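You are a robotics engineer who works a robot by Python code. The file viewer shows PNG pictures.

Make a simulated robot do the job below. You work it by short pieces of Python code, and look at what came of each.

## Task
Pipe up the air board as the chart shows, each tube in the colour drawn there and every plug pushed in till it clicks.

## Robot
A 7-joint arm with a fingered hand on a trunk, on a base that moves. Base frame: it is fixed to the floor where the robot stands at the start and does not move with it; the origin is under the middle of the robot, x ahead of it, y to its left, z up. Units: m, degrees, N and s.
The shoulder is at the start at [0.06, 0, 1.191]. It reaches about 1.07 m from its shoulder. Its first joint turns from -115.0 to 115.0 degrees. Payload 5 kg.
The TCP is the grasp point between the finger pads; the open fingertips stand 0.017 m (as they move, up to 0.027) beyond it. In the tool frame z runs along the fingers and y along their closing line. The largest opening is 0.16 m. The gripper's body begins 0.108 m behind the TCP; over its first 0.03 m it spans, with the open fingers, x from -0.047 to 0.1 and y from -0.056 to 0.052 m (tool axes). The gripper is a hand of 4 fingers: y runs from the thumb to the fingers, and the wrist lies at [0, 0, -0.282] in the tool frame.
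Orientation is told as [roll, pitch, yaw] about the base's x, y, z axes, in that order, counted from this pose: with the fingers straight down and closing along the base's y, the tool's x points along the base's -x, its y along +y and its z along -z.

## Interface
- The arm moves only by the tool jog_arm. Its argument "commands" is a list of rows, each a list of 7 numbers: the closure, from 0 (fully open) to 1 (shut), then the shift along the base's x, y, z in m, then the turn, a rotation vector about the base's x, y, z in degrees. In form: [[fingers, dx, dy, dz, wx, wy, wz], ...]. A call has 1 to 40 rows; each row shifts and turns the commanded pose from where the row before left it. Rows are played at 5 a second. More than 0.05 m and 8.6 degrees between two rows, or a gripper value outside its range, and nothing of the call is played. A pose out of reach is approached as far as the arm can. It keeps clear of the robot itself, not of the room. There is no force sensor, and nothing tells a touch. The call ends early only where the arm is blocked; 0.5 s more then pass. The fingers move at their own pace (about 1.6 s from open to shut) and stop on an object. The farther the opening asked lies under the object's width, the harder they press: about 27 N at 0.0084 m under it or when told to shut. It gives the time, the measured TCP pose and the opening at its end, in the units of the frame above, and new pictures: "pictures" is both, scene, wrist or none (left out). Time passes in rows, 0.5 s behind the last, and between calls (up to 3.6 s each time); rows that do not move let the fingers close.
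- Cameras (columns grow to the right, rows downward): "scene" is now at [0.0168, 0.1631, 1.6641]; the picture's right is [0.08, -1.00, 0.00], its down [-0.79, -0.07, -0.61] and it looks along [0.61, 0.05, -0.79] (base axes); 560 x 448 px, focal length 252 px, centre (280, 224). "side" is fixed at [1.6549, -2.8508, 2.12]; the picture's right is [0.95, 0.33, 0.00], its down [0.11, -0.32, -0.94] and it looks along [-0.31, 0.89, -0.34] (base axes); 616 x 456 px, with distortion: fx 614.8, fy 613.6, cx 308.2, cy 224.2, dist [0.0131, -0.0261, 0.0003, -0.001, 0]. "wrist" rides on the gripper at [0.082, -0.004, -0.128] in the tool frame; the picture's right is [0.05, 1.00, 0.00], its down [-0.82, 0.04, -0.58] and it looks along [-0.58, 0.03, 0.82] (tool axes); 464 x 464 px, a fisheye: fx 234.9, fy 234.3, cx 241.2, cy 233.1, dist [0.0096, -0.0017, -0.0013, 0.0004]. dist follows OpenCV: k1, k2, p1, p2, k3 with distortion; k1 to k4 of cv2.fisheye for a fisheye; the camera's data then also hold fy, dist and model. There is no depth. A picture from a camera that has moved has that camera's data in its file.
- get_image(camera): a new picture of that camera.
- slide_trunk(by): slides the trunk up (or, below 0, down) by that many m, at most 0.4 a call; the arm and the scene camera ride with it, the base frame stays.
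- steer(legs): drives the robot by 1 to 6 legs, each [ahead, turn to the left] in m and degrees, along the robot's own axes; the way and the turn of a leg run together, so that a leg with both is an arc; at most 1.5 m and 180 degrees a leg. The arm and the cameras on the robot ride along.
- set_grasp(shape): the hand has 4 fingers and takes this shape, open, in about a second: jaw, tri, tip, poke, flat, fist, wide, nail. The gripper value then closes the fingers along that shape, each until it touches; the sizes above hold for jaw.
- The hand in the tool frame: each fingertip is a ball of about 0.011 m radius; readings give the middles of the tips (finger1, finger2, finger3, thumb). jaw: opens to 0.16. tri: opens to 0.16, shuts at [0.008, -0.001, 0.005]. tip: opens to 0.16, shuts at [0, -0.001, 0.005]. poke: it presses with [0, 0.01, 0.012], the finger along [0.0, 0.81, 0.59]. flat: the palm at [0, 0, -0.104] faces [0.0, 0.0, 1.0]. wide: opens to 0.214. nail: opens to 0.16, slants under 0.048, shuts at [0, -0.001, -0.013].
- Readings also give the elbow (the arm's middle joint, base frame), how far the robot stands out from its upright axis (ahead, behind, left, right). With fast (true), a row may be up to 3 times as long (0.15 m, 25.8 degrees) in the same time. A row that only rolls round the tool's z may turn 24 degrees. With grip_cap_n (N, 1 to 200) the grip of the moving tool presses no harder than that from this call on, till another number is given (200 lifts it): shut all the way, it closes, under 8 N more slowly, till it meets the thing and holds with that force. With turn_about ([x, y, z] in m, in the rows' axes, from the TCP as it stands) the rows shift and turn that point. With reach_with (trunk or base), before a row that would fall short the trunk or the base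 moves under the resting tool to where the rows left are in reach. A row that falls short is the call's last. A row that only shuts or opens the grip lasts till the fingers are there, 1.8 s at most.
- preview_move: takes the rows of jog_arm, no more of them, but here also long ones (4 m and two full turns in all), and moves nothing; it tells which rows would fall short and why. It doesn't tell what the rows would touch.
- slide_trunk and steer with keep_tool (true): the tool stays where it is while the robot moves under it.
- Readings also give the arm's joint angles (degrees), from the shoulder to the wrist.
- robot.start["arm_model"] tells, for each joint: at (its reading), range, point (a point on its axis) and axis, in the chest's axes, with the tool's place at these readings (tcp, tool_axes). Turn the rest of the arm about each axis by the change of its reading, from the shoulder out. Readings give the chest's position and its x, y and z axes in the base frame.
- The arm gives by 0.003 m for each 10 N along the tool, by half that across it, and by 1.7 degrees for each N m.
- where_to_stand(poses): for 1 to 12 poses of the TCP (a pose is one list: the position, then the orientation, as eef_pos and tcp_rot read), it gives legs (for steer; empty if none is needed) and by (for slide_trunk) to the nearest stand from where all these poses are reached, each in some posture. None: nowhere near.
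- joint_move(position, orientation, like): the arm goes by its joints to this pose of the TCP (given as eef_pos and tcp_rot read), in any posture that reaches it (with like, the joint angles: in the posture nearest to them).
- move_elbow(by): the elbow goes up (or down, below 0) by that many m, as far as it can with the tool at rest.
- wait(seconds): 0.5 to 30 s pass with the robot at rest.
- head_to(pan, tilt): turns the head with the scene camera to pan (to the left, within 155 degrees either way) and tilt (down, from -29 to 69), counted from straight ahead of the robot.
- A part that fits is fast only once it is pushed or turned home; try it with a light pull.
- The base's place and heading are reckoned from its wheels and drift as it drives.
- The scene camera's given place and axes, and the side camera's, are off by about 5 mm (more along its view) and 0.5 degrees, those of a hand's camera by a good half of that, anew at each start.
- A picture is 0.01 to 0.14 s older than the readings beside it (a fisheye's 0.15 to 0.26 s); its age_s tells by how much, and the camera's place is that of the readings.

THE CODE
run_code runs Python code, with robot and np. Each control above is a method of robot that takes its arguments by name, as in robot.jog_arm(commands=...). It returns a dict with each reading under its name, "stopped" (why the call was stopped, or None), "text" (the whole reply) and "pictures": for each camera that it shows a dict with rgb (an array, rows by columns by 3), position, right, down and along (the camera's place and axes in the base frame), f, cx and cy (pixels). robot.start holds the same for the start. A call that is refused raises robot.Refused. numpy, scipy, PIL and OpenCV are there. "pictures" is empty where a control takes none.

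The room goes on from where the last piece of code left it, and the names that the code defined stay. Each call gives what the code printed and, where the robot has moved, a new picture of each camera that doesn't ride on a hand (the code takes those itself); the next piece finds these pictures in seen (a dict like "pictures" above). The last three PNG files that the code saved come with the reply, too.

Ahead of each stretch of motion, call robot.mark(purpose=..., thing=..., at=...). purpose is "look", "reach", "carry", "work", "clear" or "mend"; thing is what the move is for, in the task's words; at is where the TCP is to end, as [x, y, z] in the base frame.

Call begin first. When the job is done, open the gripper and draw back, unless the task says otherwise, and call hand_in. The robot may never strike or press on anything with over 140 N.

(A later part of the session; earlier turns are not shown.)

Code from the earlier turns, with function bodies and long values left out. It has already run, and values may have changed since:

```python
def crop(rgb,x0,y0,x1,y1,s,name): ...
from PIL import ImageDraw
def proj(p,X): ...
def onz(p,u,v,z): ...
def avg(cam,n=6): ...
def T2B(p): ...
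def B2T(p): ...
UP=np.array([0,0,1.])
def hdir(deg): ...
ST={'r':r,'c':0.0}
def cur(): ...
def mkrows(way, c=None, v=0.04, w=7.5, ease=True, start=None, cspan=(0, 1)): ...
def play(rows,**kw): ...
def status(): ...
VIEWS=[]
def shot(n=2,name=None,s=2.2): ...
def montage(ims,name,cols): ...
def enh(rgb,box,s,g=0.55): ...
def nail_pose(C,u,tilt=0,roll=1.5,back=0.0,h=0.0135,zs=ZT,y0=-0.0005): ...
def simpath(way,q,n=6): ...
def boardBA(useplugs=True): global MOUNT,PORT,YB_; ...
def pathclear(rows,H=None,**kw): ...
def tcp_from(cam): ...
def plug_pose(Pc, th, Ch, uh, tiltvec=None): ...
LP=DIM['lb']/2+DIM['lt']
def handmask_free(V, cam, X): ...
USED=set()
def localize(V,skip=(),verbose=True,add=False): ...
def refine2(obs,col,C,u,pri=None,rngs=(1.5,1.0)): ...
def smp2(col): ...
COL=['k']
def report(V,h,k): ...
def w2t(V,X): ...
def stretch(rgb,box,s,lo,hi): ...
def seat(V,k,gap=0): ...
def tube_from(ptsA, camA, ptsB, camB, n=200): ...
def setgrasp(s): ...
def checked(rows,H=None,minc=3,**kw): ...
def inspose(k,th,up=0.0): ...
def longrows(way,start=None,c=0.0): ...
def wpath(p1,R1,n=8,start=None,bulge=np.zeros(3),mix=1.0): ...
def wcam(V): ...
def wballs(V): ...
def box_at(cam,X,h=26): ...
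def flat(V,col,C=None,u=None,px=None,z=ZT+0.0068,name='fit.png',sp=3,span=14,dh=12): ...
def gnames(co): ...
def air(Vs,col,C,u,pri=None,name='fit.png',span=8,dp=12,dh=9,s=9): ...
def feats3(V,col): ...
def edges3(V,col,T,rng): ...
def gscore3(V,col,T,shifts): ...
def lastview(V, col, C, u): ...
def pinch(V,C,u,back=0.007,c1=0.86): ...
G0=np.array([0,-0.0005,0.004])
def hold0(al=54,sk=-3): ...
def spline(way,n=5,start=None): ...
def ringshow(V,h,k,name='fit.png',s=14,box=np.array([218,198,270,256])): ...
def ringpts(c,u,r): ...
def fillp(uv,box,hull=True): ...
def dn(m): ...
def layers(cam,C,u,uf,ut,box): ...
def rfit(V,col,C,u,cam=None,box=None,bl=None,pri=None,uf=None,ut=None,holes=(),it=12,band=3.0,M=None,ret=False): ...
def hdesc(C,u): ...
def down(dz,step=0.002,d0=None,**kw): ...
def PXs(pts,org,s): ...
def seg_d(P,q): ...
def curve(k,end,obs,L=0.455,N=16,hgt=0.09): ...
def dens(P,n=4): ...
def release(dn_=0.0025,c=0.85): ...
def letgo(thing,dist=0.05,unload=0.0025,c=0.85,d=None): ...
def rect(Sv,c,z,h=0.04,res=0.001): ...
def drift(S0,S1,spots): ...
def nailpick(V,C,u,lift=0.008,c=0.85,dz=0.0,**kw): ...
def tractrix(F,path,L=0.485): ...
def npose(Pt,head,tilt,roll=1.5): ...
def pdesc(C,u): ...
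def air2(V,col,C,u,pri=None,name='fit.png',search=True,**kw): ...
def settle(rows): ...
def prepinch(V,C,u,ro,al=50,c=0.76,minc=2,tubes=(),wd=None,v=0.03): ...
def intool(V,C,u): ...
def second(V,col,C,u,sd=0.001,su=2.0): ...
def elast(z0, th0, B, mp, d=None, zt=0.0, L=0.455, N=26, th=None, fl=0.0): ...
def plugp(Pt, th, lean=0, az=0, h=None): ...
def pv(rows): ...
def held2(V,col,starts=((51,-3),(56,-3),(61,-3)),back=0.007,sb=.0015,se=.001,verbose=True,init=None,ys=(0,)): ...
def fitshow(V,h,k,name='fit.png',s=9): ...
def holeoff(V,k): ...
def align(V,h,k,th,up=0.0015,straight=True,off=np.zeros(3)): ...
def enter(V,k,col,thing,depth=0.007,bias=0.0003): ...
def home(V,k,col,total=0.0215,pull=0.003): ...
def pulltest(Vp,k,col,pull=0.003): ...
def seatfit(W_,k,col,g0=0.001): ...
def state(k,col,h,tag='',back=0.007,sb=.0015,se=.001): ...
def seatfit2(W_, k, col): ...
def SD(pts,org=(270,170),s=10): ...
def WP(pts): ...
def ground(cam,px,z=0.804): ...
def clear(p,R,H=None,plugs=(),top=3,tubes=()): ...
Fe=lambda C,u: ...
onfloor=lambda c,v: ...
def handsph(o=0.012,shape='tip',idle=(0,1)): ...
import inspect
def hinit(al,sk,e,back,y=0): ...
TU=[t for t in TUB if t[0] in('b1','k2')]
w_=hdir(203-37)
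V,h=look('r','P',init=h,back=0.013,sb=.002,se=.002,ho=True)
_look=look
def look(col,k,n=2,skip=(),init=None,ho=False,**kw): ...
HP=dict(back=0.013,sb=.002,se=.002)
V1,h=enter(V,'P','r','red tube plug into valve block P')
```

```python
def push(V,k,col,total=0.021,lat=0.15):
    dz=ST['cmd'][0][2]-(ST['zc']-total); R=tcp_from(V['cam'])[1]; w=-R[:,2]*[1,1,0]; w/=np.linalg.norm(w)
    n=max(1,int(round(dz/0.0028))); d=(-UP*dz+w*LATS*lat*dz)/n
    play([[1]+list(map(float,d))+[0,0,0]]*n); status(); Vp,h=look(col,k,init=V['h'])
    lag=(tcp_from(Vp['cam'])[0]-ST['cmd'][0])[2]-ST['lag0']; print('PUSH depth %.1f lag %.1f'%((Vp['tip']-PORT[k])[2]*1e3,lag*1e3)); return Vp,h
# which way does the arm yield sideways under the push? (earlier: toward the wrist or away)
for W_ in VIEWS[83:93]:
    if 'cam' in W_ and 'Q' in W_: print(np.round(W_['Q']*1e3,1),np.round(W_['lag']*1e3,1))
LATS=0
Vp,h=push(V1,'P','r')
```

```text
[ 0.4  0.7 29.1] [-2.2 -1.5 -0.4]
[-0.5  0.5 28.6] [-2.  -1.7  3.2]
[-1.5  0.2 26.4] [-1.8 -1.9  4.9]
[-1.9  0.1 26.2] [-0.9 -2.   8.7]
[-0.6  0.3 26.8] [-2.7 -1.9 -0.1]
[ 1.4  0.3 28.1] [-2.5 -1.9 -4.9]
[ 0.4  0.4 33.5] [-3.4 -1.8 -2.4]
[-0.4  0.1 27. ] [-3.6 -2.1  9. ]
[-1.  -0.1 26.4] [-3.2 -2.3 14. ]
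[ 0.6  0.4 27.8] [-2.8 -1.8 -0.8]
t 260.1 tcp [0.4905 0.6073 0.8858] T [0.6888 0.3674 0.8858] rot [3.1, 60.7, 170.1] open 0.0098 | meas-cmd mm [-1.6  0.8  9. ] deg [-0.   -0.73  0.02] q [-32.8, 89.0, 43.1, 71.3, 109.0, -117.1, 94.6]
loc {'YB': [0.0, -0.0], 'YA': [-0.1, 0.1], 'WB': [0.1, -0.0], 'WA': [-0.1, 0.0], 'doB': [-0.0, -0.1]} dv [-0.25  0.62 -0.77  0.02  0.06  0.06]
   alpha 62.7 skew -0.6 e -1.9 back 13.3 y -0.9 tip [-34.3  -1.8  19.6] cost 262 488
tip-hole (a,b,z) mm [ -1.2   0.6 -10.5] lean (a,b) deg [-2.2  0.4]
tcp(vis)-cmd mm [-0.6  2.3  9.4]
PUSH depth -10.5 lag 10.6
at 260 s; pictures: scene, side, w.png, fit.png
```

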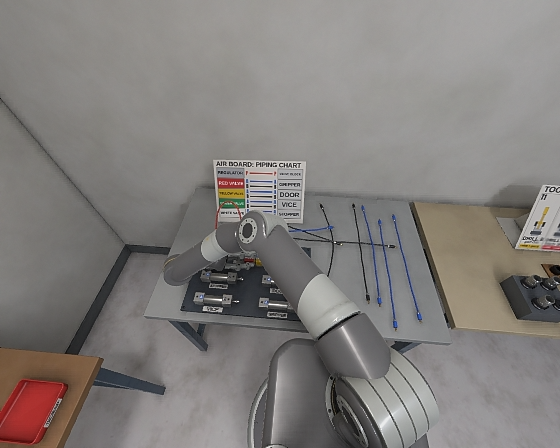

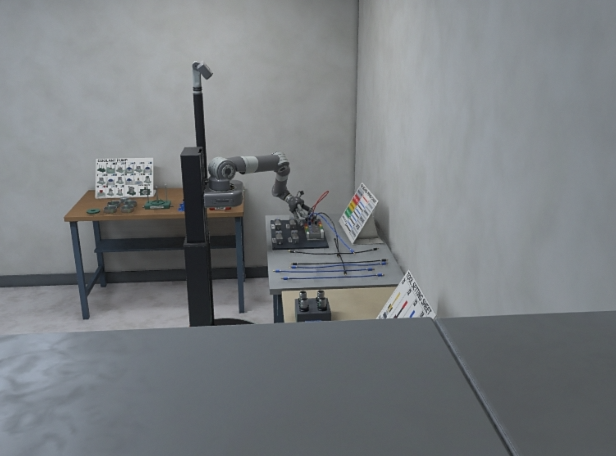

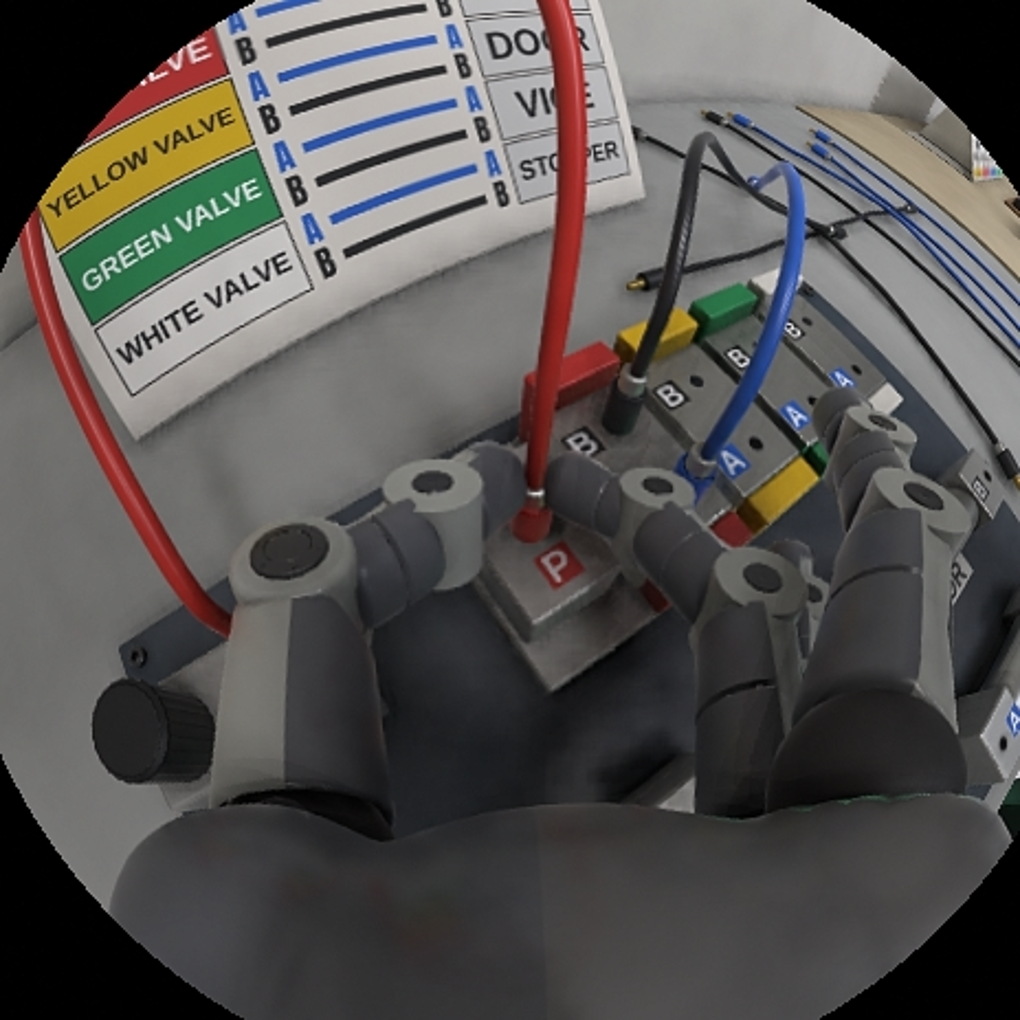

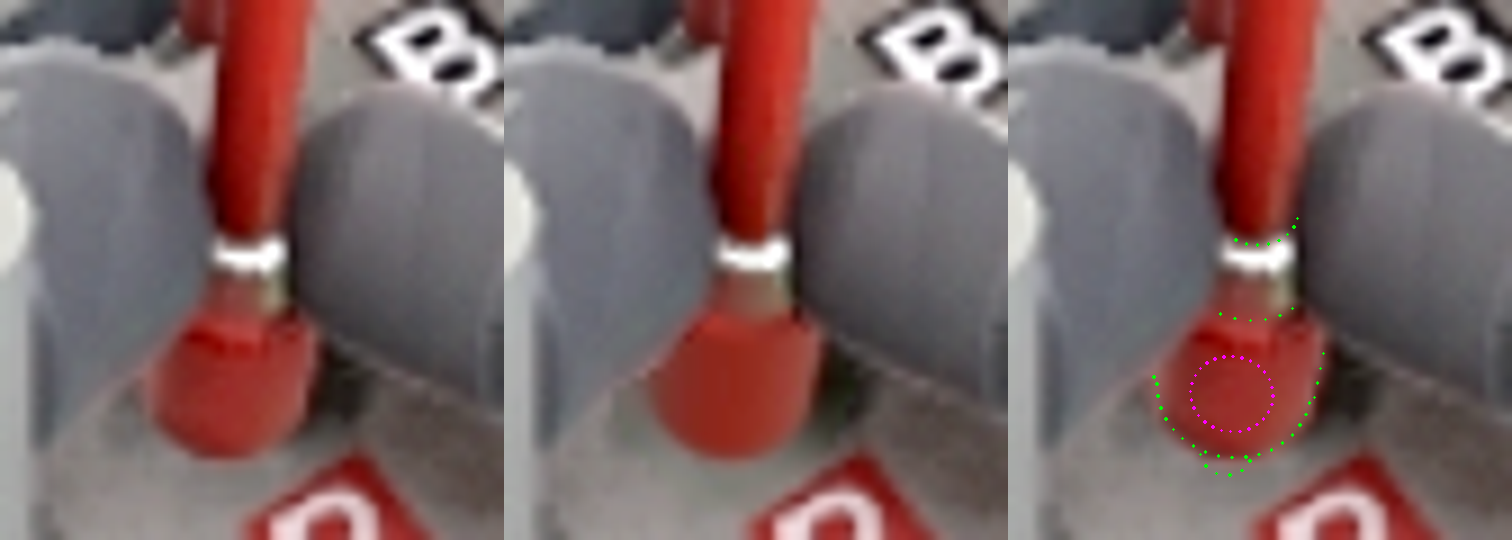

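```python
def rimshow(W_,k,gaps=(0,),s=12):
    cam=W_['cam']; c=proj(cam,PORT[k]); box=np.array([c[0]-20,c[1]-24,c[0]+20,c[1]+16]).astype(int); I=enh(W_['rgb'],box,s,.7); d=ImageDraw.Draw(I)
    for g,cl in zip(gaps,[(0,255,0),(255,255,0),(0,255,255)]):
        for q in (proj(cam,ringpts(PORT[k]+UP*g*1e-3,UP,.0068))-box[:2]+.5)*s: d.ellipse([q[0]-1.2,q[1]-1.2,q[0]+1.2,q[1]+1.2],fill=cl)
    return I
montage([rimshow(Vp,'P',(0,2)),rimshow(VIEWS[86],'regP',(0,2)),rimshow(VIEWS[91],'regP',(0,2))],'fit.png',3)
p_,R_=tcp_from(Vp['cam']); print('pinch over face',(p_+R_@G0-PORT['P'])[2])
for W_ in (V,V1,Vp): print(np.round(B2T(tcp_from(W_['cam'])[0])*1e3,1),np.round(B2T(W_['eef'][0])*1e3,1))
```

```text
pinch over face 0.027122393465490502
[689.6 367.6 898. ] [689.8 368.  899.7]
[689.6 367.8 892.4] [689.9 368.1 893.4]
[689.3 368.3 886.2] [688.8 367.4 885.8]
at 260 s; pictures: fit.png
```

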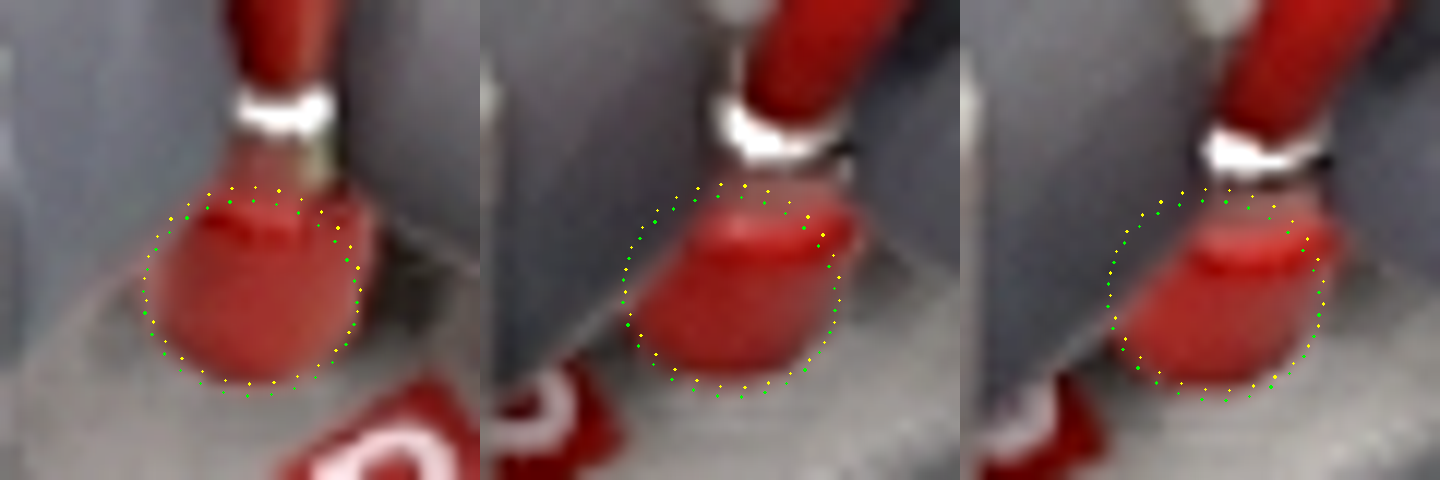

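```python
def lightpull(Vp,k,col,pull=0.002,l0=0.0005):
    z0=cur()[0][2]; lag=z0-ST['cmd'][0][2]-l0
    play([[1,0,0,(lag+pull)*f,0,0,0] for f in (.45,.35,.2)]); status(); V2,h=look(col,k,init=Vp['h'])
    print('PULL: enc rise %.1f enc lag %.1f | vis rise %.1f depth %.1f'%((cur()[0][2]-z0)*1e3,(cur()[0][2]-ST['cmd'][0][2]-l0)*1e3,(tcp_from(V2['cam'])[0]-tcp_from(Vp['cam'])[0])[2]*1e3,(V2['tip']-PORT[k])[2]*1e3))
    montage([rimshow(Vp,k,(0,2)),rimshow(V2,k,(0,2))],'fit.png',2); return V2,h
V2,h=lightpull(Vp,'P','r',pull=0.0025)
```

```text
t 261.1 tcp [0.4901 0.6074 0.888 ] T [0.6885 0.3676 0.888 ] rot [3.5, 60.2, 170.3] open 0.0098 | meas-cmd mm [-2.   0.9  0.2] deg [-0.11 -0.2  -0.13] q [-32.5, 88.2, 43.0, 72.3, 109.6, -116.8, 94.7]
loc {'YB': [0.1, -0.0], 'YA': [0.0, 0.2], 'WB': [0.1, -0.0], 'doB': [-0.0, -0.3], 'grA': [-0.2, 0.1]} dv [-1.5  -0.24 -1.46 -0.04  0.03 -0.1 ]
   alpha 61.9 skew -1.8 e -2.3 back 13.2 y -1.1 tip [-34.1  -2.8  19.6] cost 258 487
tip-hole (a,b,z) mm [-1.1  1.  -9.6] lean (a,b) deg [-1.2  1. ]
tcp(vis)-cmd mm [-0.9  1.8 -0.8]
PULL: enc rise 2.2 enc lag -0.3 | vis rise 0.8 depth -9.6
at 261 s; pictures: scene, side, w.png, fit.png
```

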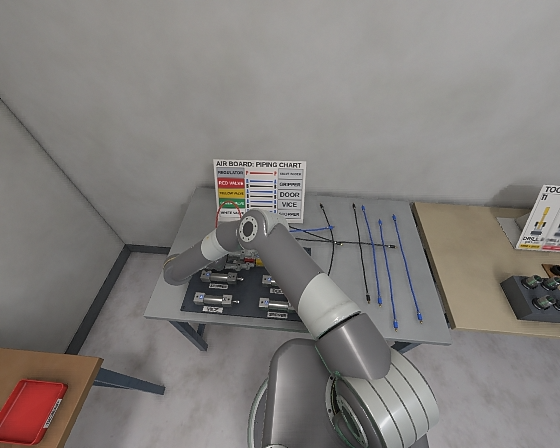

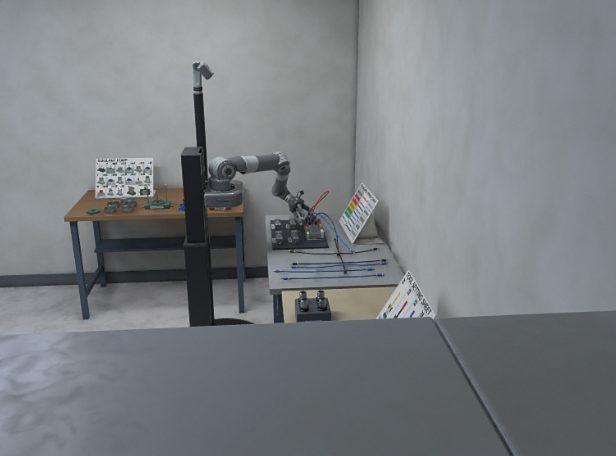

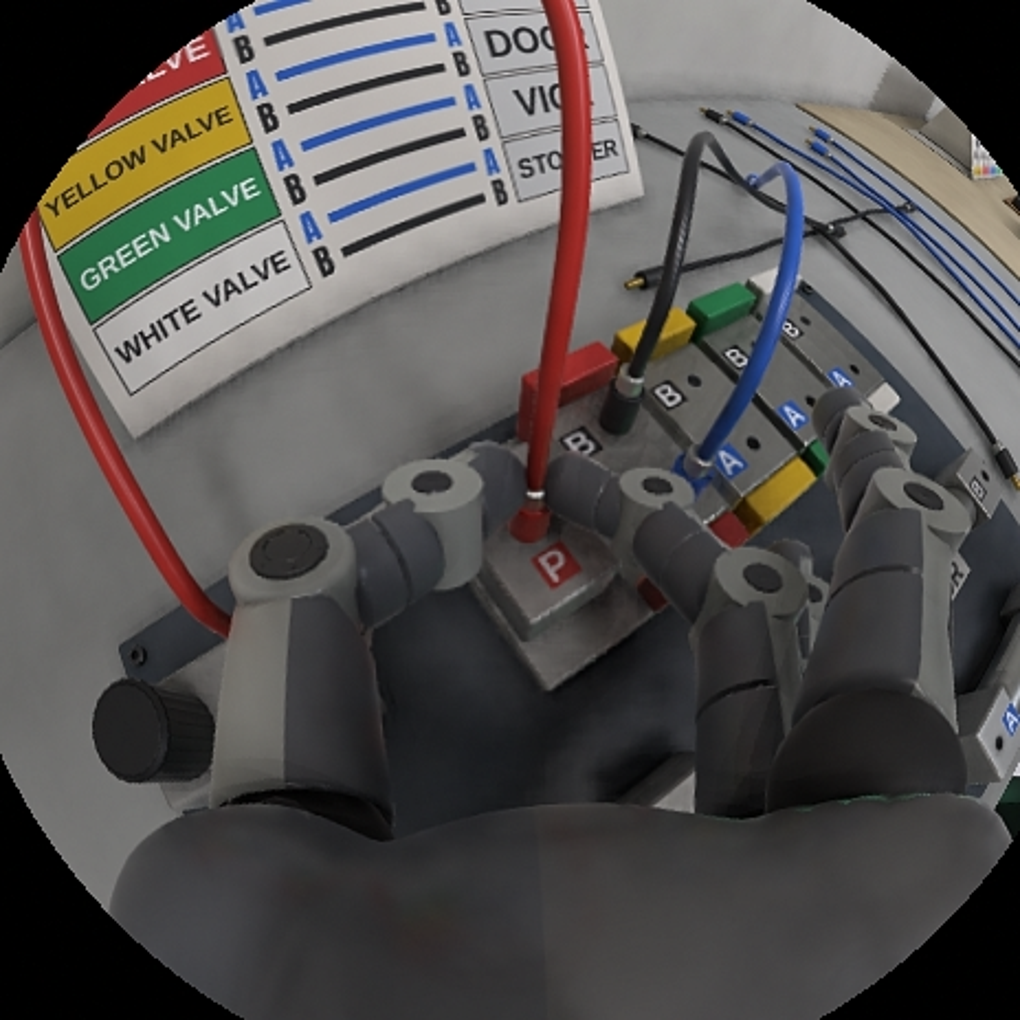

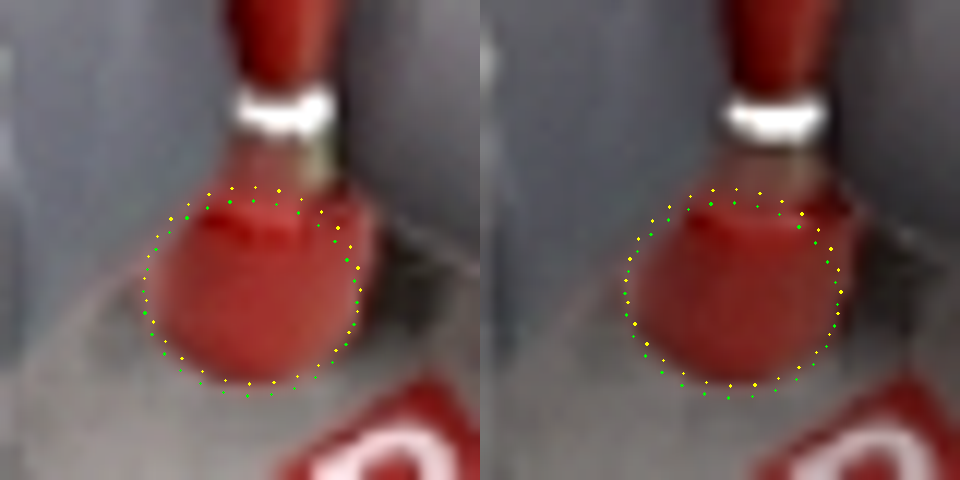

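```python
p,R=ST['cmd']; d=-R[:,2]*0.05+UP*0.01; c=0.86
rows=[[c,0,0,0,0,0,0]]+[[c]+list(map(float,d*f))+[0,0,0] for f in (.2,.4,.4)]
print(pathclear(rows,plugs=USED|{'P'}),pv(rows))
robot.mark(purpose='clear',thing='red tube plug in valve block P',at=[float(x) for x in p+d])
play(settle(rows)); status(); USED.add('P')
W_=shot(3,'w.png'); localize(W_)
fs=[seatfit2(W_,k,c_) for k,c_ in (('P','r'),('RB','k'),('RA','b'))]
montage([rimshow(W_,k,(0,2)) for k in ('P','RB','RA')],'fit.png',3)
```

```text
((0.8, 'plug regP', 'th2'), 1) every row is in reach
t 263.1 tcp [0.4495 0.6162 0.923 ] T [0.6545 0.3916 0.923 ] rot [3.6, 60.0, 170.3] open 0.0233 | meas-cmd mm [-0.5 -0.5  0.2] deg [-0.13  0.   -0.22] q [-35.6, 83.8, 44.0, 75.2, 117.1, -121.3, 98.2]
loc {'YB': [-0.0, -0.0], 'YA': [-0.1, 0.1], 'GB': [0.1, -0.1], 'GA': [-0.0, 0.1], 'WB': [-0.1, -0.1], 'WA': [-0.1, -0.1], 'stB': [0.1, 0.0]} dv [-0.65  0.28  0.31 -0.    0.04  0.11]
P gap 0.3 lean [ 1.1 -0.9] cost 328
RB gap 1.3 lean [ 1.3 -2.6] cost 379
RA gap 1.9 lean [1.4 0.1] cost 321
at 263 s; pictures: scene, side, w.png, fit.png
```

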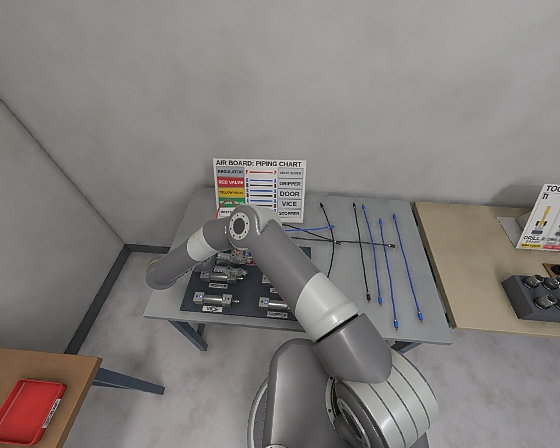

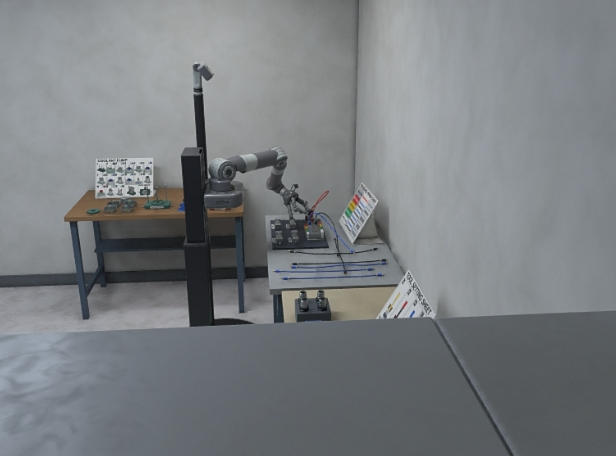

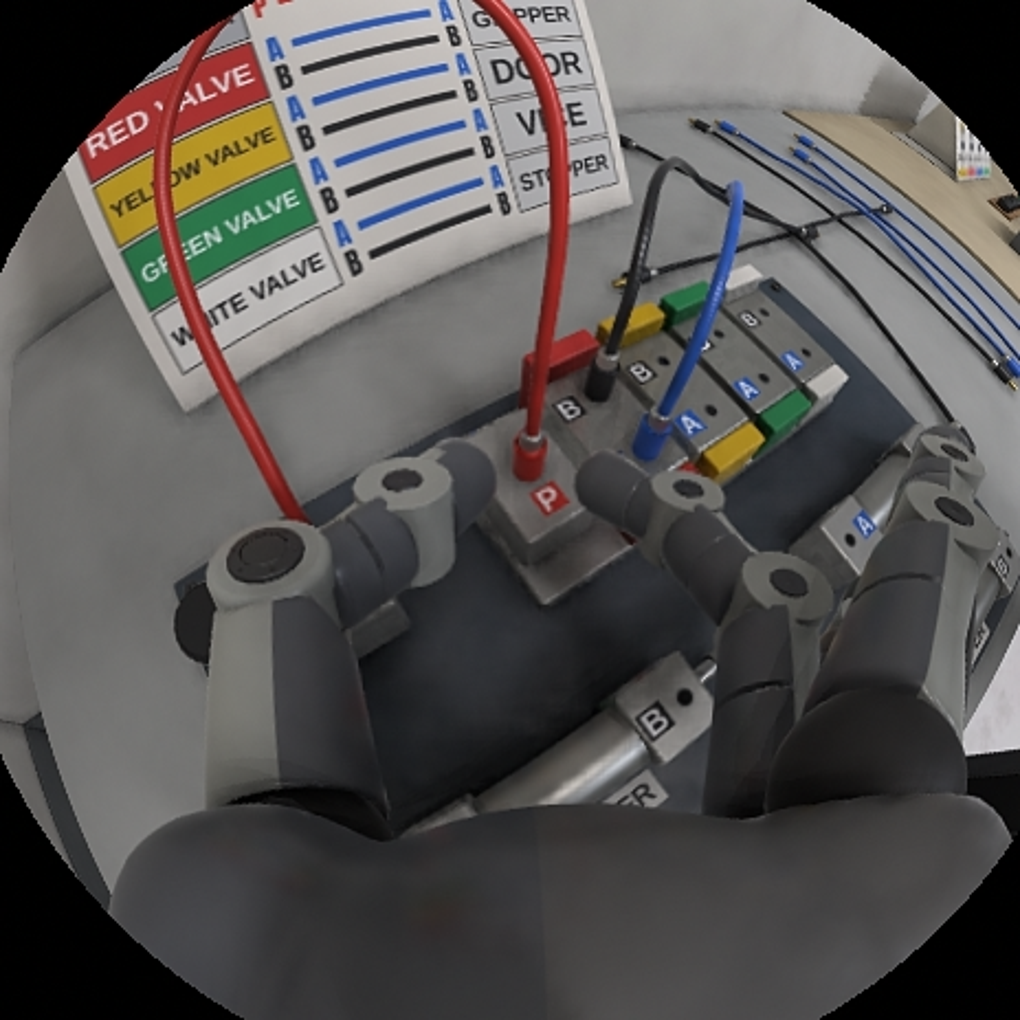

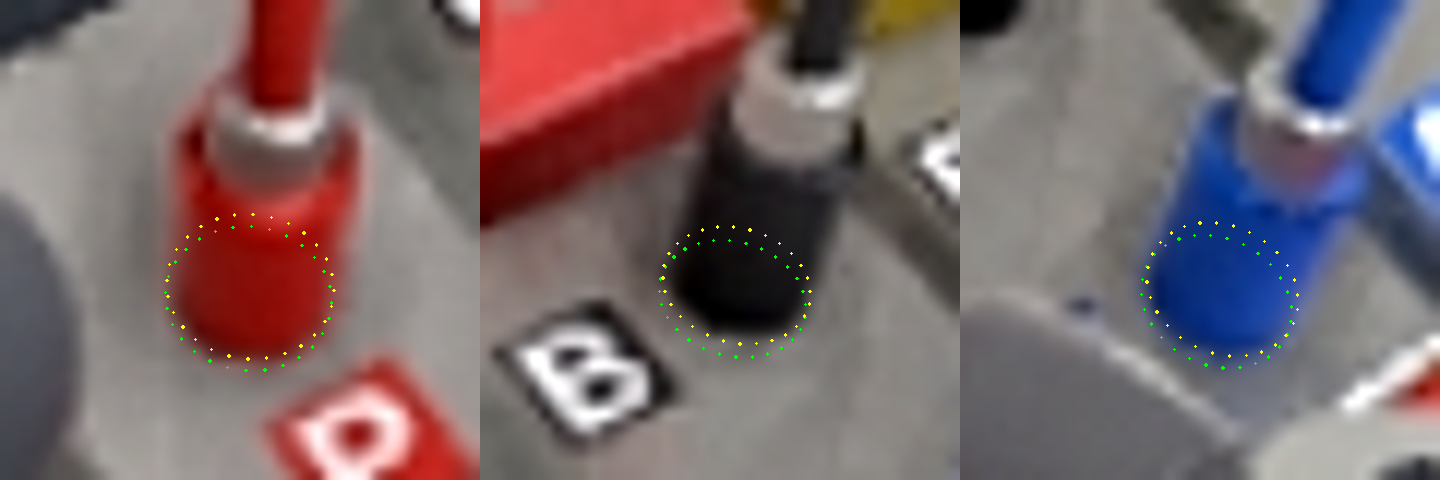

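```python
for i,W in enumerate(VIEWS):
    if i<58: continue
    cam=wcam(W); o=[]
    for k in ('RB','RA','regP','P'):
        v=PORT[k]+UP*.01-cam['position']; uv=proj(cam,PORT[k]+UP*.01); D=np.linalg.norm(v)
        if np.hypot(uv[0]-241,uv[1]-233)<255 and 5<uv[0]<458 and 5<uv[1]<365 and D<0.4 and handmask_free(W,cam,PORT[k]+UP*.005): o.append('%s D%.2f el%.0f'%(k,D,np.degrees(np.arcsin(-v[2]/D))))
    if o: print(i,o)
```

```text
58 ['RB D0.18 el58', 'RA D0.17 el69', 'regP D0.21 el48', 'P D0.17 el64']
68 ['regP D0.18 el74', 'P D0.19 el68']
69 ['regP D0.18 el74', 'P D0.19 el68']
70 ['regP D0.18 el69', 'P D0.18 el69']
71 ['regP D0.17 el69', 'P D0.17 el68']
72 ['regP D0.16 el67', 'P D0.17 el67']
73 ['regP D0.17 el68', 'P D0.17 el67']
74 ['regP D0.17 el68', 'P D0.17 el67']
75 ['regP D0.18 el70', 'P D0.18 el69']
76 ['regP D0.18 el70', 'P D0.18 el69']
77 ['regP D0.17 el68', 'P D0.17 el68']
78 ['regP D0.17 el67', 'P D0.17 el67']
79 ['regP D0.16 el67', 'P D0.17 el67']
80 ['regP D0.16 el67', 'P D0.16 el67']
81 ['P D0.17 el67']
82 ['regP D0.17 el69', 'P D0.17 el68']
83 ['regP D0.17 el68', 'P D0.17 el68']
84 ['regP D0.17 el68', 'P D0.17 el68']
85 ['regP D0.17 el68', 'P D0.17 el67']
86 ['regP D0.17 el68', 'P D0.17 el67']
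87 ['regP D0.17 el68', 'P D0.17 el67']
88 ['regP D0.17 el68', 'P D0.17 el68']
89 ['regP D0.18 el69', 'P D0.18 el68']
90 ['regP D0.17 el68', 'P D0.17 el67']
91 ['regP D0.17 el68', 'P D0.17 el67']
92 ['regP D0.17 el68', 'P D0.17 el68']
93 ['regP D0.24 el54']
94 ['RB D0.32 el53', 'RA D0.31 el55', 'P D0.35 el47']
104 ['RB D0.21 el59', 'P D0.19 el73']
105 ['RB D0.21 el53', 'P D0.18 el67']
106 ['RB D0.20 el52', 'P D0.18 el66']
107 ['RB D0.20 el51', 'P D0.17 el64']
108 ['RB D0.20 el51', 'P D0.17 el65']
109 ['RB D0.25 el49', 'RA D0.24 el53', 'P D0.22 el59']
at 263 s; pictures: none, as the robot has not moved
```

```python
def seatshow(W,k,s=9,g=0.0,half=22):
    cam=wcam(W); c=proj(cam,PORT[k]+UP*.014); box=np.array([c[0]-half,c[1]-half,c[0]+half,c[1]+half]).astype(int); box=np.clip(box,0,464); I=enh(W['rgb'],box,s,.6); d=ImageDraw.Draw(I)
    for z,r,cl in ((0,.0068,(0,255,0)),(.0217,.0068,(0,255,0)),(.0293,.005,(255,255,0))):
        for q in (proj(cam,ringpts(PORT[k]+UP*(z+g),UP,r))-box[:2]+.5)*s: d.ellipse([q[0]-1,q[1]-1,q[0]+1,q[1]+1],fill=cl)
    d.text((3,3),k,fill=(255,255,255)); return I
for i in (58,94,93,104,107):
    if 'cam' not in VIEWS[i]: localize(VIEWS[i],verbose=True)
ims=[seatshow(VIEWS[i],k) for i,k in ((58,'RB'),(58,'RA'),(94,'RB'),(94,'RA'),(107,'RB'),(107,'RA'),(109,'RB'),(109,'RA'),(109,'P'),(93,'regP'),(104,'RB'),(104,'RA'))]
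montage(ims,'fit.png',4)
```

```text
at 263 s; pictures: fit.png
```

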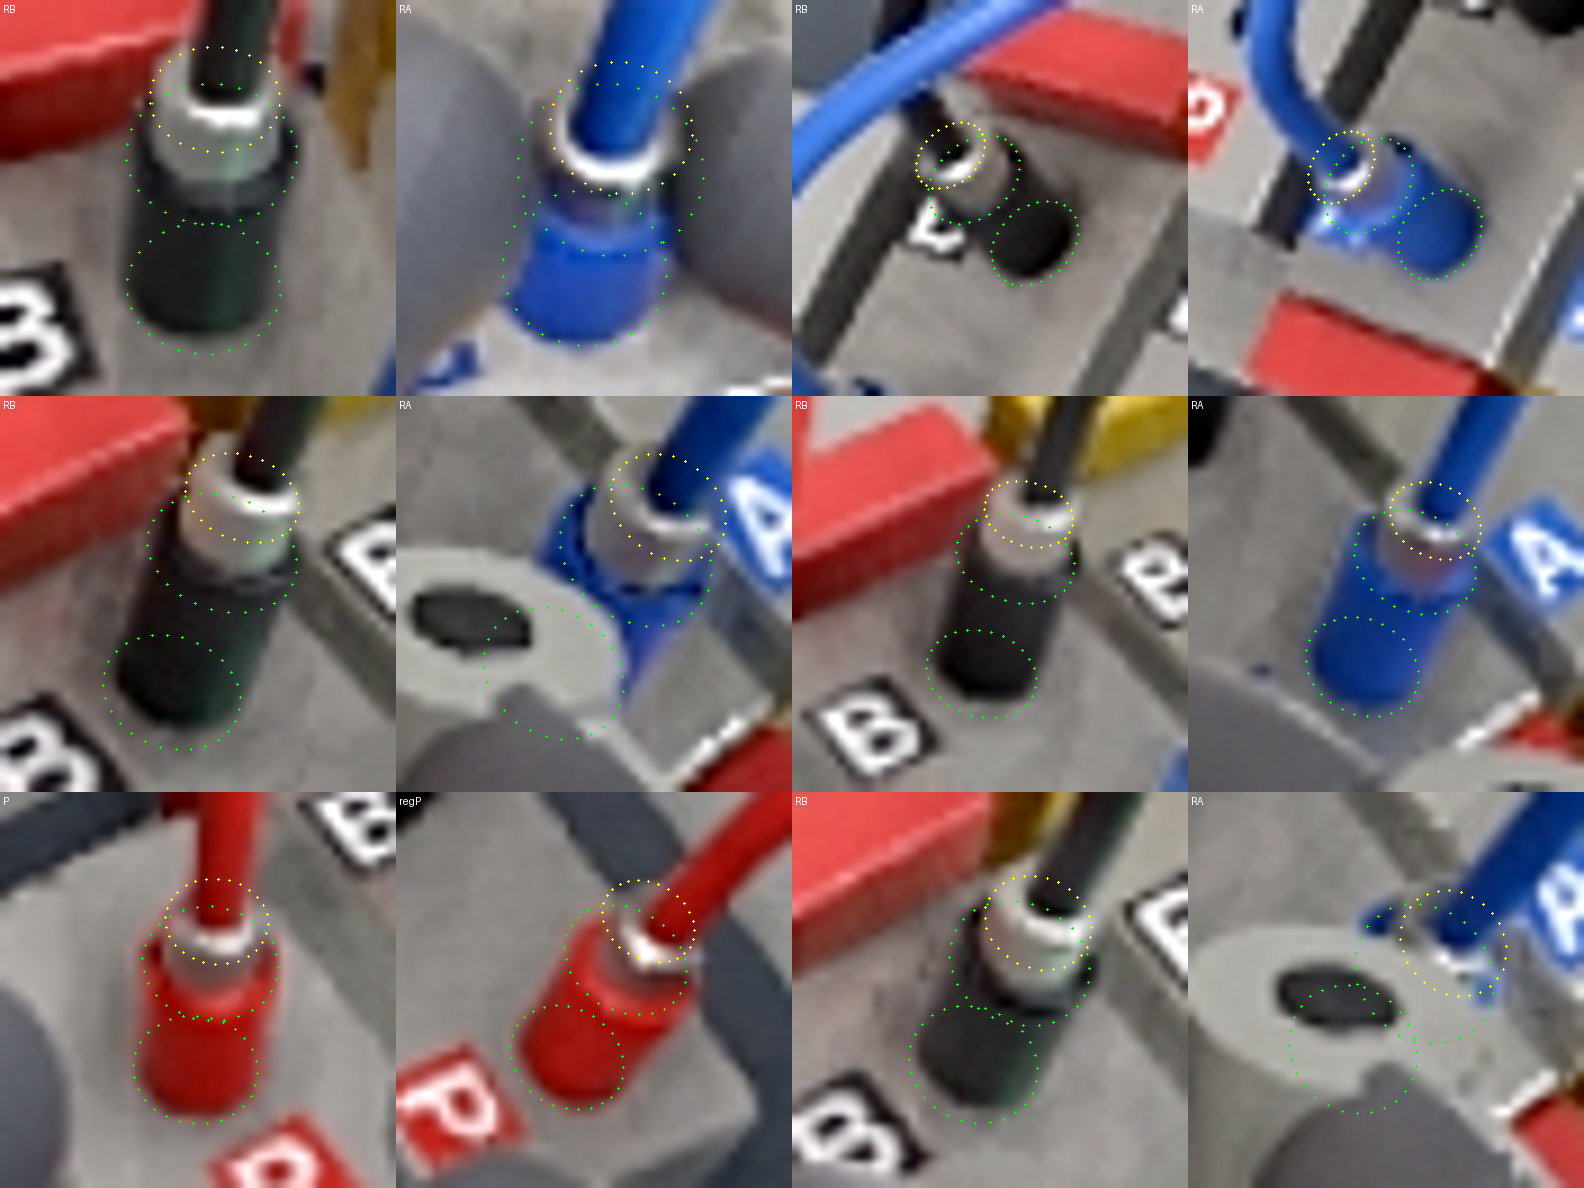

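```python
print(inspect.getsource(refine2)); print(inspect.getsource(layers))
for k,col,idx in (('RB','k',(58,94,104,107,109)),('RA','b',(94,109)),('P','r',(109,)),('regP','r',(93,))):
    for i in idx:
        v=B2T(wcam(VIEWS[i])['position']-PORT[k]); print(i,'az %.0f'%np.degrees(np.arctan2(v[1],v[0])),end=' '); seatfit2(VIEWS[i],k,col)
```

```text
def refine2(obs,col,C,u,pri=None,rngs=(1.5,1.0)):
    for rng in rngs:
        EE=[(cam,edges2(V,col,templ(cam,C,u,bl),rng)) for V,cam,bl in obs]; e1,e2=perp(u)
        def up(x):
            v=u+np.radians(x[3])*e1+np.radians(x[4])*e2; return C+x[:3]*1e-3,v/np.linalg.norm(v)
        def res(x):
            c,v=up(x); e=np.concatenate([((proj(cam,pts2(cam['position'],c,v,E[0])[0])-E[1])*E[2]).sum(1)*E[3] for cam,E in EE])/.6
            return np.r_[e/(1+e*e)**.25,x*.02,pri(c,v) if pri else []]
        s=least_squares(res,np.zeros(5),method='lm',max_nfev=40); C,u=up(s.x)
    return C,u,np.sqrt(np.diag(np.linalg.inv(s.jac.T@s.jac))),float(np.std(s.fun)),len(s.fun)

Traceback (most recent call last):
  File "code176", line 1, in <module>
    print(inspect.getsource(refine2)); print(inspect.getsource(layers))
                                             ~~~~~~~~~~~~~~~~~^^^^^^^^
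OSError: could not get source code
at 263 s; pictures: none, as the robot has not moved
```

```python
for k,col,idx in (('RB','k',(58,94,104,107,109)),('RA','b',(94,109)),('P','r',(109,)),('regP','r',(93,))):
    for i in idx:
        v=B2T(wcam(VIEWS[i])['position']-PORT[k]); print(i,'az %.0f'%np.degrees(np.arctan2(v[1],v[0])),end=' '); seatfit2(VIEWS[i],k,col)
def seatjoint(idx,k,col):
    piv=PORT[k]-UP*0.006
    def pri(c,v):
        t=(c-piv)[2]/-v[2]; return np.r_[(c+v*t-piv)[:2]/.0002,np.degrees(v[:2])/3]
    COL[0]=col
    C,u,sd,rms,n=refine2([(VIEWS[i],wcam(VIEWS[i]),wballs(VIEWS[i])) for i in idx],col,PORT[k]+UP*0.0115,-UP,pri=pri,rngs=(2,1.5,1.))
    print(k,'joint gap %.1f'%((C-PORT[k])[2]*1e3-10.85),'lean',np.round(np.degrees(B2T(-u)[:2]),1),np.round(sd,2),round(rms,2),n)
seatjoint((58,94,104,107,109),'RB','k'); seatjoint((94,109),'RA','b'); seatjoint((109,),'P','r'); seatjoint((93,),'regP','r')
for W in VIEWS[52:59]+VIEWS[44:45]:
    print(np.round(B2T(W['eef'][0])*1e3,1), np.round(B2T(W['tip']-PORT['RA'])*1e3,1) if 'tip' in W else '')
```

```text
58 az 160 RB gap 0.9 lean [ 1.9 -1.4] cost 497
94 az -112 RB gap 0.4 lean [ 1.1 -0.2] cost 464
104 az 121 RB gap 2.6 lean [ 0.6 -1.3] cost 379
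107 az 124 RB gap 1.2 lean [ 1.9 -3.1] cost 444
109 az 129 RB gap 1.3 lean [ 1.3 -2.6] cost 379
94 az -100 RA gap -0.8 lean [1.7 0.2] cost 450
109 az 117 RA gap 1.9 lean [1.4 0.1] cost 321
109 az 139 P gap 0.3 lean [ 1.1 -0.9] cost 328
93 az -151 regP gap 0.3 lean [ 1.4 -1.9] cost 386
RB joint gap 2.3 lean [ 0.9 -1.9] [0.07 0.05 0.14 0.26 0.25] 0.57 386
RA joint gap 1.1 lean [ 1.6 -0.8] [0.09 0.1  0.2  0.4  0.4 ] 0.5 140
P joint gap -0.5 lean [ 2.5 -1.9] [0.27 0.12 0.66 0.78 0.47] 0.41 77
regP joint gap 0.5 lean [ 2.2 -1.7] [0.21 0.26 0.62 0.63 0.67] 0.38 81
[371.1 -33.2 800.5] 
[668.  316.  898.1] 
[667.3 313.9 892.5] 
[666.1 315.9 886.5] 
[666.3 316.1 879.6] 
[667.3 316.6 880.1] 
[667.3 316.6 880.1] 
[703.4 312.8 881.2]
at 263 s; pictures: none, as the robot has not moved
```

```python
Sc=avg('scene',4); crop(Sc['rgb'],270,180,450,350,6,'sc.png')
cam=wcam(V)  # picture taken over P shows the k1 plug at the right
W=VIEWS[105]; c_=wcam(W)
a_=onz(c_,*WP([(1008,495)])[0],0.8065); b_=onz(c_,*WP([(994,456)])[0],0.8065); print(B2T(a_),B2T(b_),np.degrees(np.arctan2(*(a_-b_)[1::-1]))%360)
W=VIEWS[103]; c_=wcam(W)
a_=onz(c_,*WP([(84,632)])[0],0.8065); b_=onz(c_,*WP([(142,641)])[0],0.8065); print(B2T(a_),B2T(b_),np.degrees(np.arctan2(*(a_-b_)[1::-1]))%360)
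uk=(a_-b_)/np.linalg.norm(a_-b_); Ck=a_-uk*LP; print(B2T(Ck))
p,R=nail_pose(Ck,uk)
for o in (0.024,0.012): print(o,clear(p,R,handsph(o,'nail'),plugs=USED,top=5))
print(clear(p+UP*.075,R,handsph(0.16,'nail'),plugs=USED,top=3))
way=wpath(p+UP*.075,R,n=8,bulge=T2B([0.0,0,0.05]))
rows=settle(mkrows(way,v=0.04,w=7.5)); checked(rows,plugs=USED)
simpath(way,np.array(ST['r']['joint angles']),n=3)
```

```text
[0.5257 0.0138 0.8065] [ 0.5548 -0.0069  0.8065] 167.62561828008404
[0.5238 0.0117 0.8065] [0.5677 0.0017 0.8065] 190.1735658301812
[0.5475 0.0063 0.8065]
0.024 [(-13.5, 'table', 'f10'), (-8.7, 'dorod', 'th1'), (-5.2, 'plate', 'th1'), (14.1, 'doBh', 'thk2'), (26.7, 'dobar', 'th2')]
0.012 [(-13.5, 'table', 'f10'), (-5.1, 'dorod', 'th1'), (-2.3, 'plate', 'th1'), (18.8, 'doBh', 'thk2'), (31.3, 'dobar', 'th2')]
[(26.7, 'doBh', 'th0'), (34.1, 'dobar', 'th0'), (37.7, 'dorod', 'th0')]
rows 13 clear ((-5.7, 'plug RA', 'th0'), 2) every row is in reach
[ -24.   79.   48.   91.  112. -115.   95.] 0.0
[ -13.   76.   52.  102.  107. -108.   91.] 0.0
[  -2.   74.   56.  112.  102. -102.   84.] 0.0
[ 10.  75.  59. 120.  98. -96.  75.] 0.0
[ 22.  76.  62. 125.  95. -90.  64.] 0.0
[ 34.  77.  63. 129.  94. -84.  51.] 0.0
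[ 45.  79.  63. 131.  96. -79.  36.] 0.0
[ 55.  81.  62. 130. 100. -76.  19.] 0.0
at 263 s; pictures: scene, side, sc.png
```

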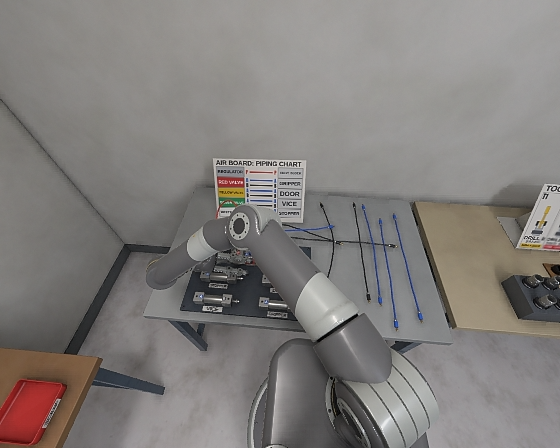

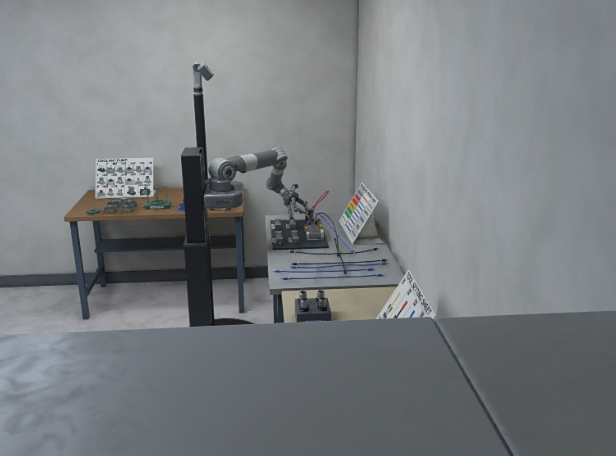

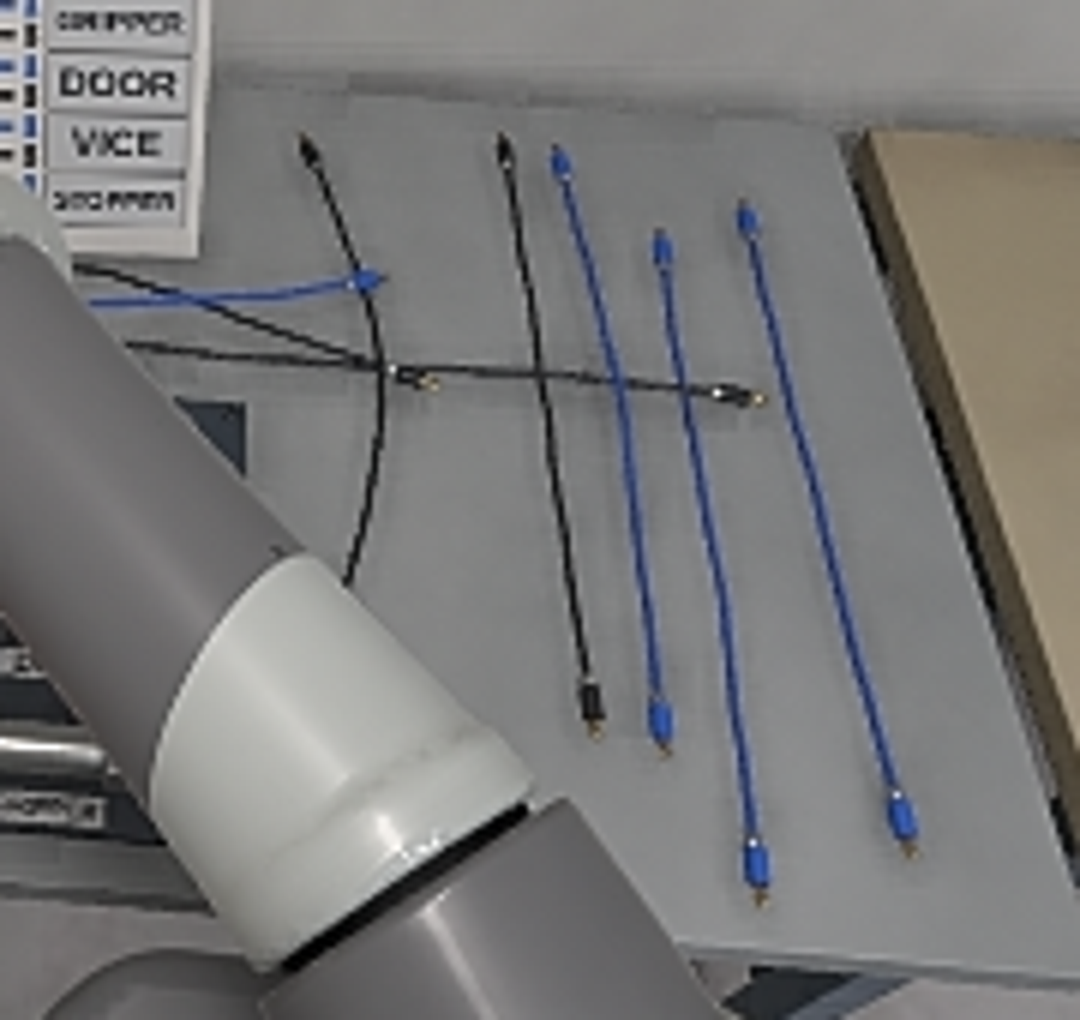

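```python
ims=[]
X=T2B([0.812,-0.045,0.806])
for i in range(len(VIEWS)):
    W=VIEWS[i]; c_=wcam(W); uv=proj(c_,X); D=np.linalg.norm(X-c_['position'])
    if i>55 and D<0.36 and np.hypot(uv[0]-241,uv[1]-233)<235 and uv[1]<360 and handmask_free(W,c_,X): print(i,np.round(uv),round(D,2)); ims.append((D,i,uv))
ims.sort(key=lambda t:t[0])
montage([enh(VIEWS[i]['rgb'],np.clip(np.array([uv[0]-22,uv[1]-22,uv[0]+22,uv[1]+22]).astype(int),0,464),10,.5) for D,i,uv in ims[:6]],'fit.png',3)
```

```text
95 [237. 298.] 0.31
96 [209. 325.] 0.27
97 [210. 325.] 0.27
98 [210. 325.] 0.27
99 [210. 325.] 0.27
100 [271. 294.] 0.27
101 [271. 294.] 0.27
102 [274. 297.] 0.26
103 [274. 297.] 0.26
at 263 s; pictures: fit.png
```

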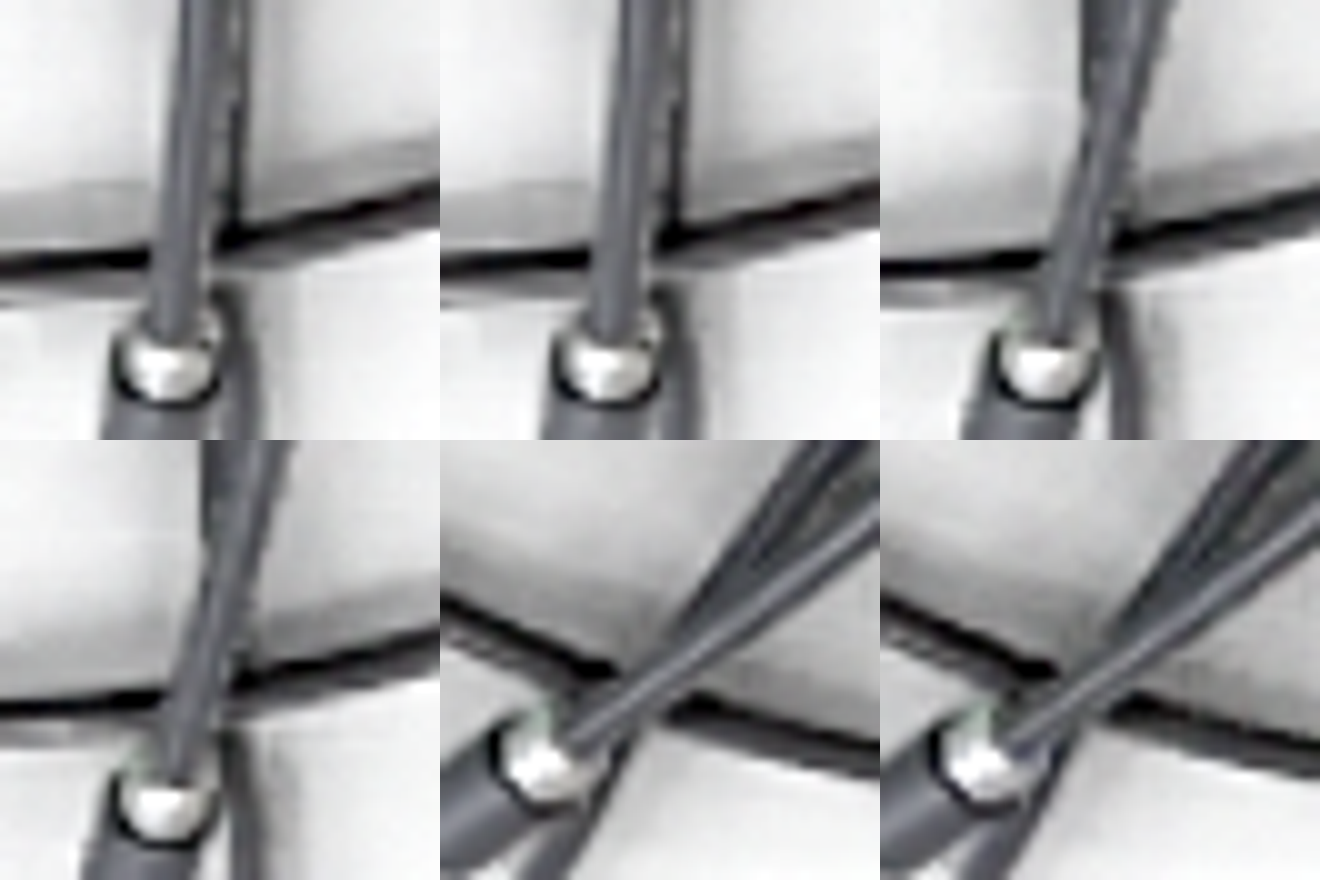

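```python
pk,Rk=nail_pose(Ck+T2B([0,-0.004,0]),hdir(200))
way=spline([npose([0.60,0.365,0.925],173,-48,0),npose([0.565,0.19,0.925],187,-22,0),(pk+UP*0.07,Rk)])
rows=settle(mkrows(way,v=0.045,w=7.5)); ok=checked(rows,plugs=USED,tubes=TU)
print(clear(pk+UP*.07,Rk,handsph(0.16,'nail'),plugs=USED,top=3))
if ok:
    robot.mark(purpose='reach',thing='black tube plug (for yellow valve B)',at=[float(x) for x in pk])
    play(rows); status(); setgrasp('nail'); print(ST['r']['fingertips']); V=shot(3,'w.png')
    Ck,uk=flat(V,'k',Ck,uk)
```

```text
rows 13 clear ((27.9, 'doBh', 'thn'), 9) every row is in reach
[(22.4, 'doBh', 'th0'), (30.2, 'dobar', 'th0'), (34.6, 'dorod', 'th0')]
t 266.0 tcp [0.5022 0.2159 0.8709] T [0.5466 0.0025 0.8709] rot [1.6, 0.3, -159.8] open 0.0233 | meas-cmd mm [-1.2  0.6  0.7] deg [ 0.01 -0.32  0.2 ] q [54.9, 80.3, 60.5, 129.9, 98.0, -74.0, 9.3]
[[0.0292, 0.1249, -0.0148], [-0.0006, 0.0892, 0.0068], [-0.0302, 0.1246, -0.0147], [-0.0002, -0.0889, 0.006]]
flat: T [0.5467 0.0068 0.8066] head 184.0 pitch -1.7 score 57 rms 0.42 n 86
at 267 s; pictures: scene, side, w.png, fit.png
```

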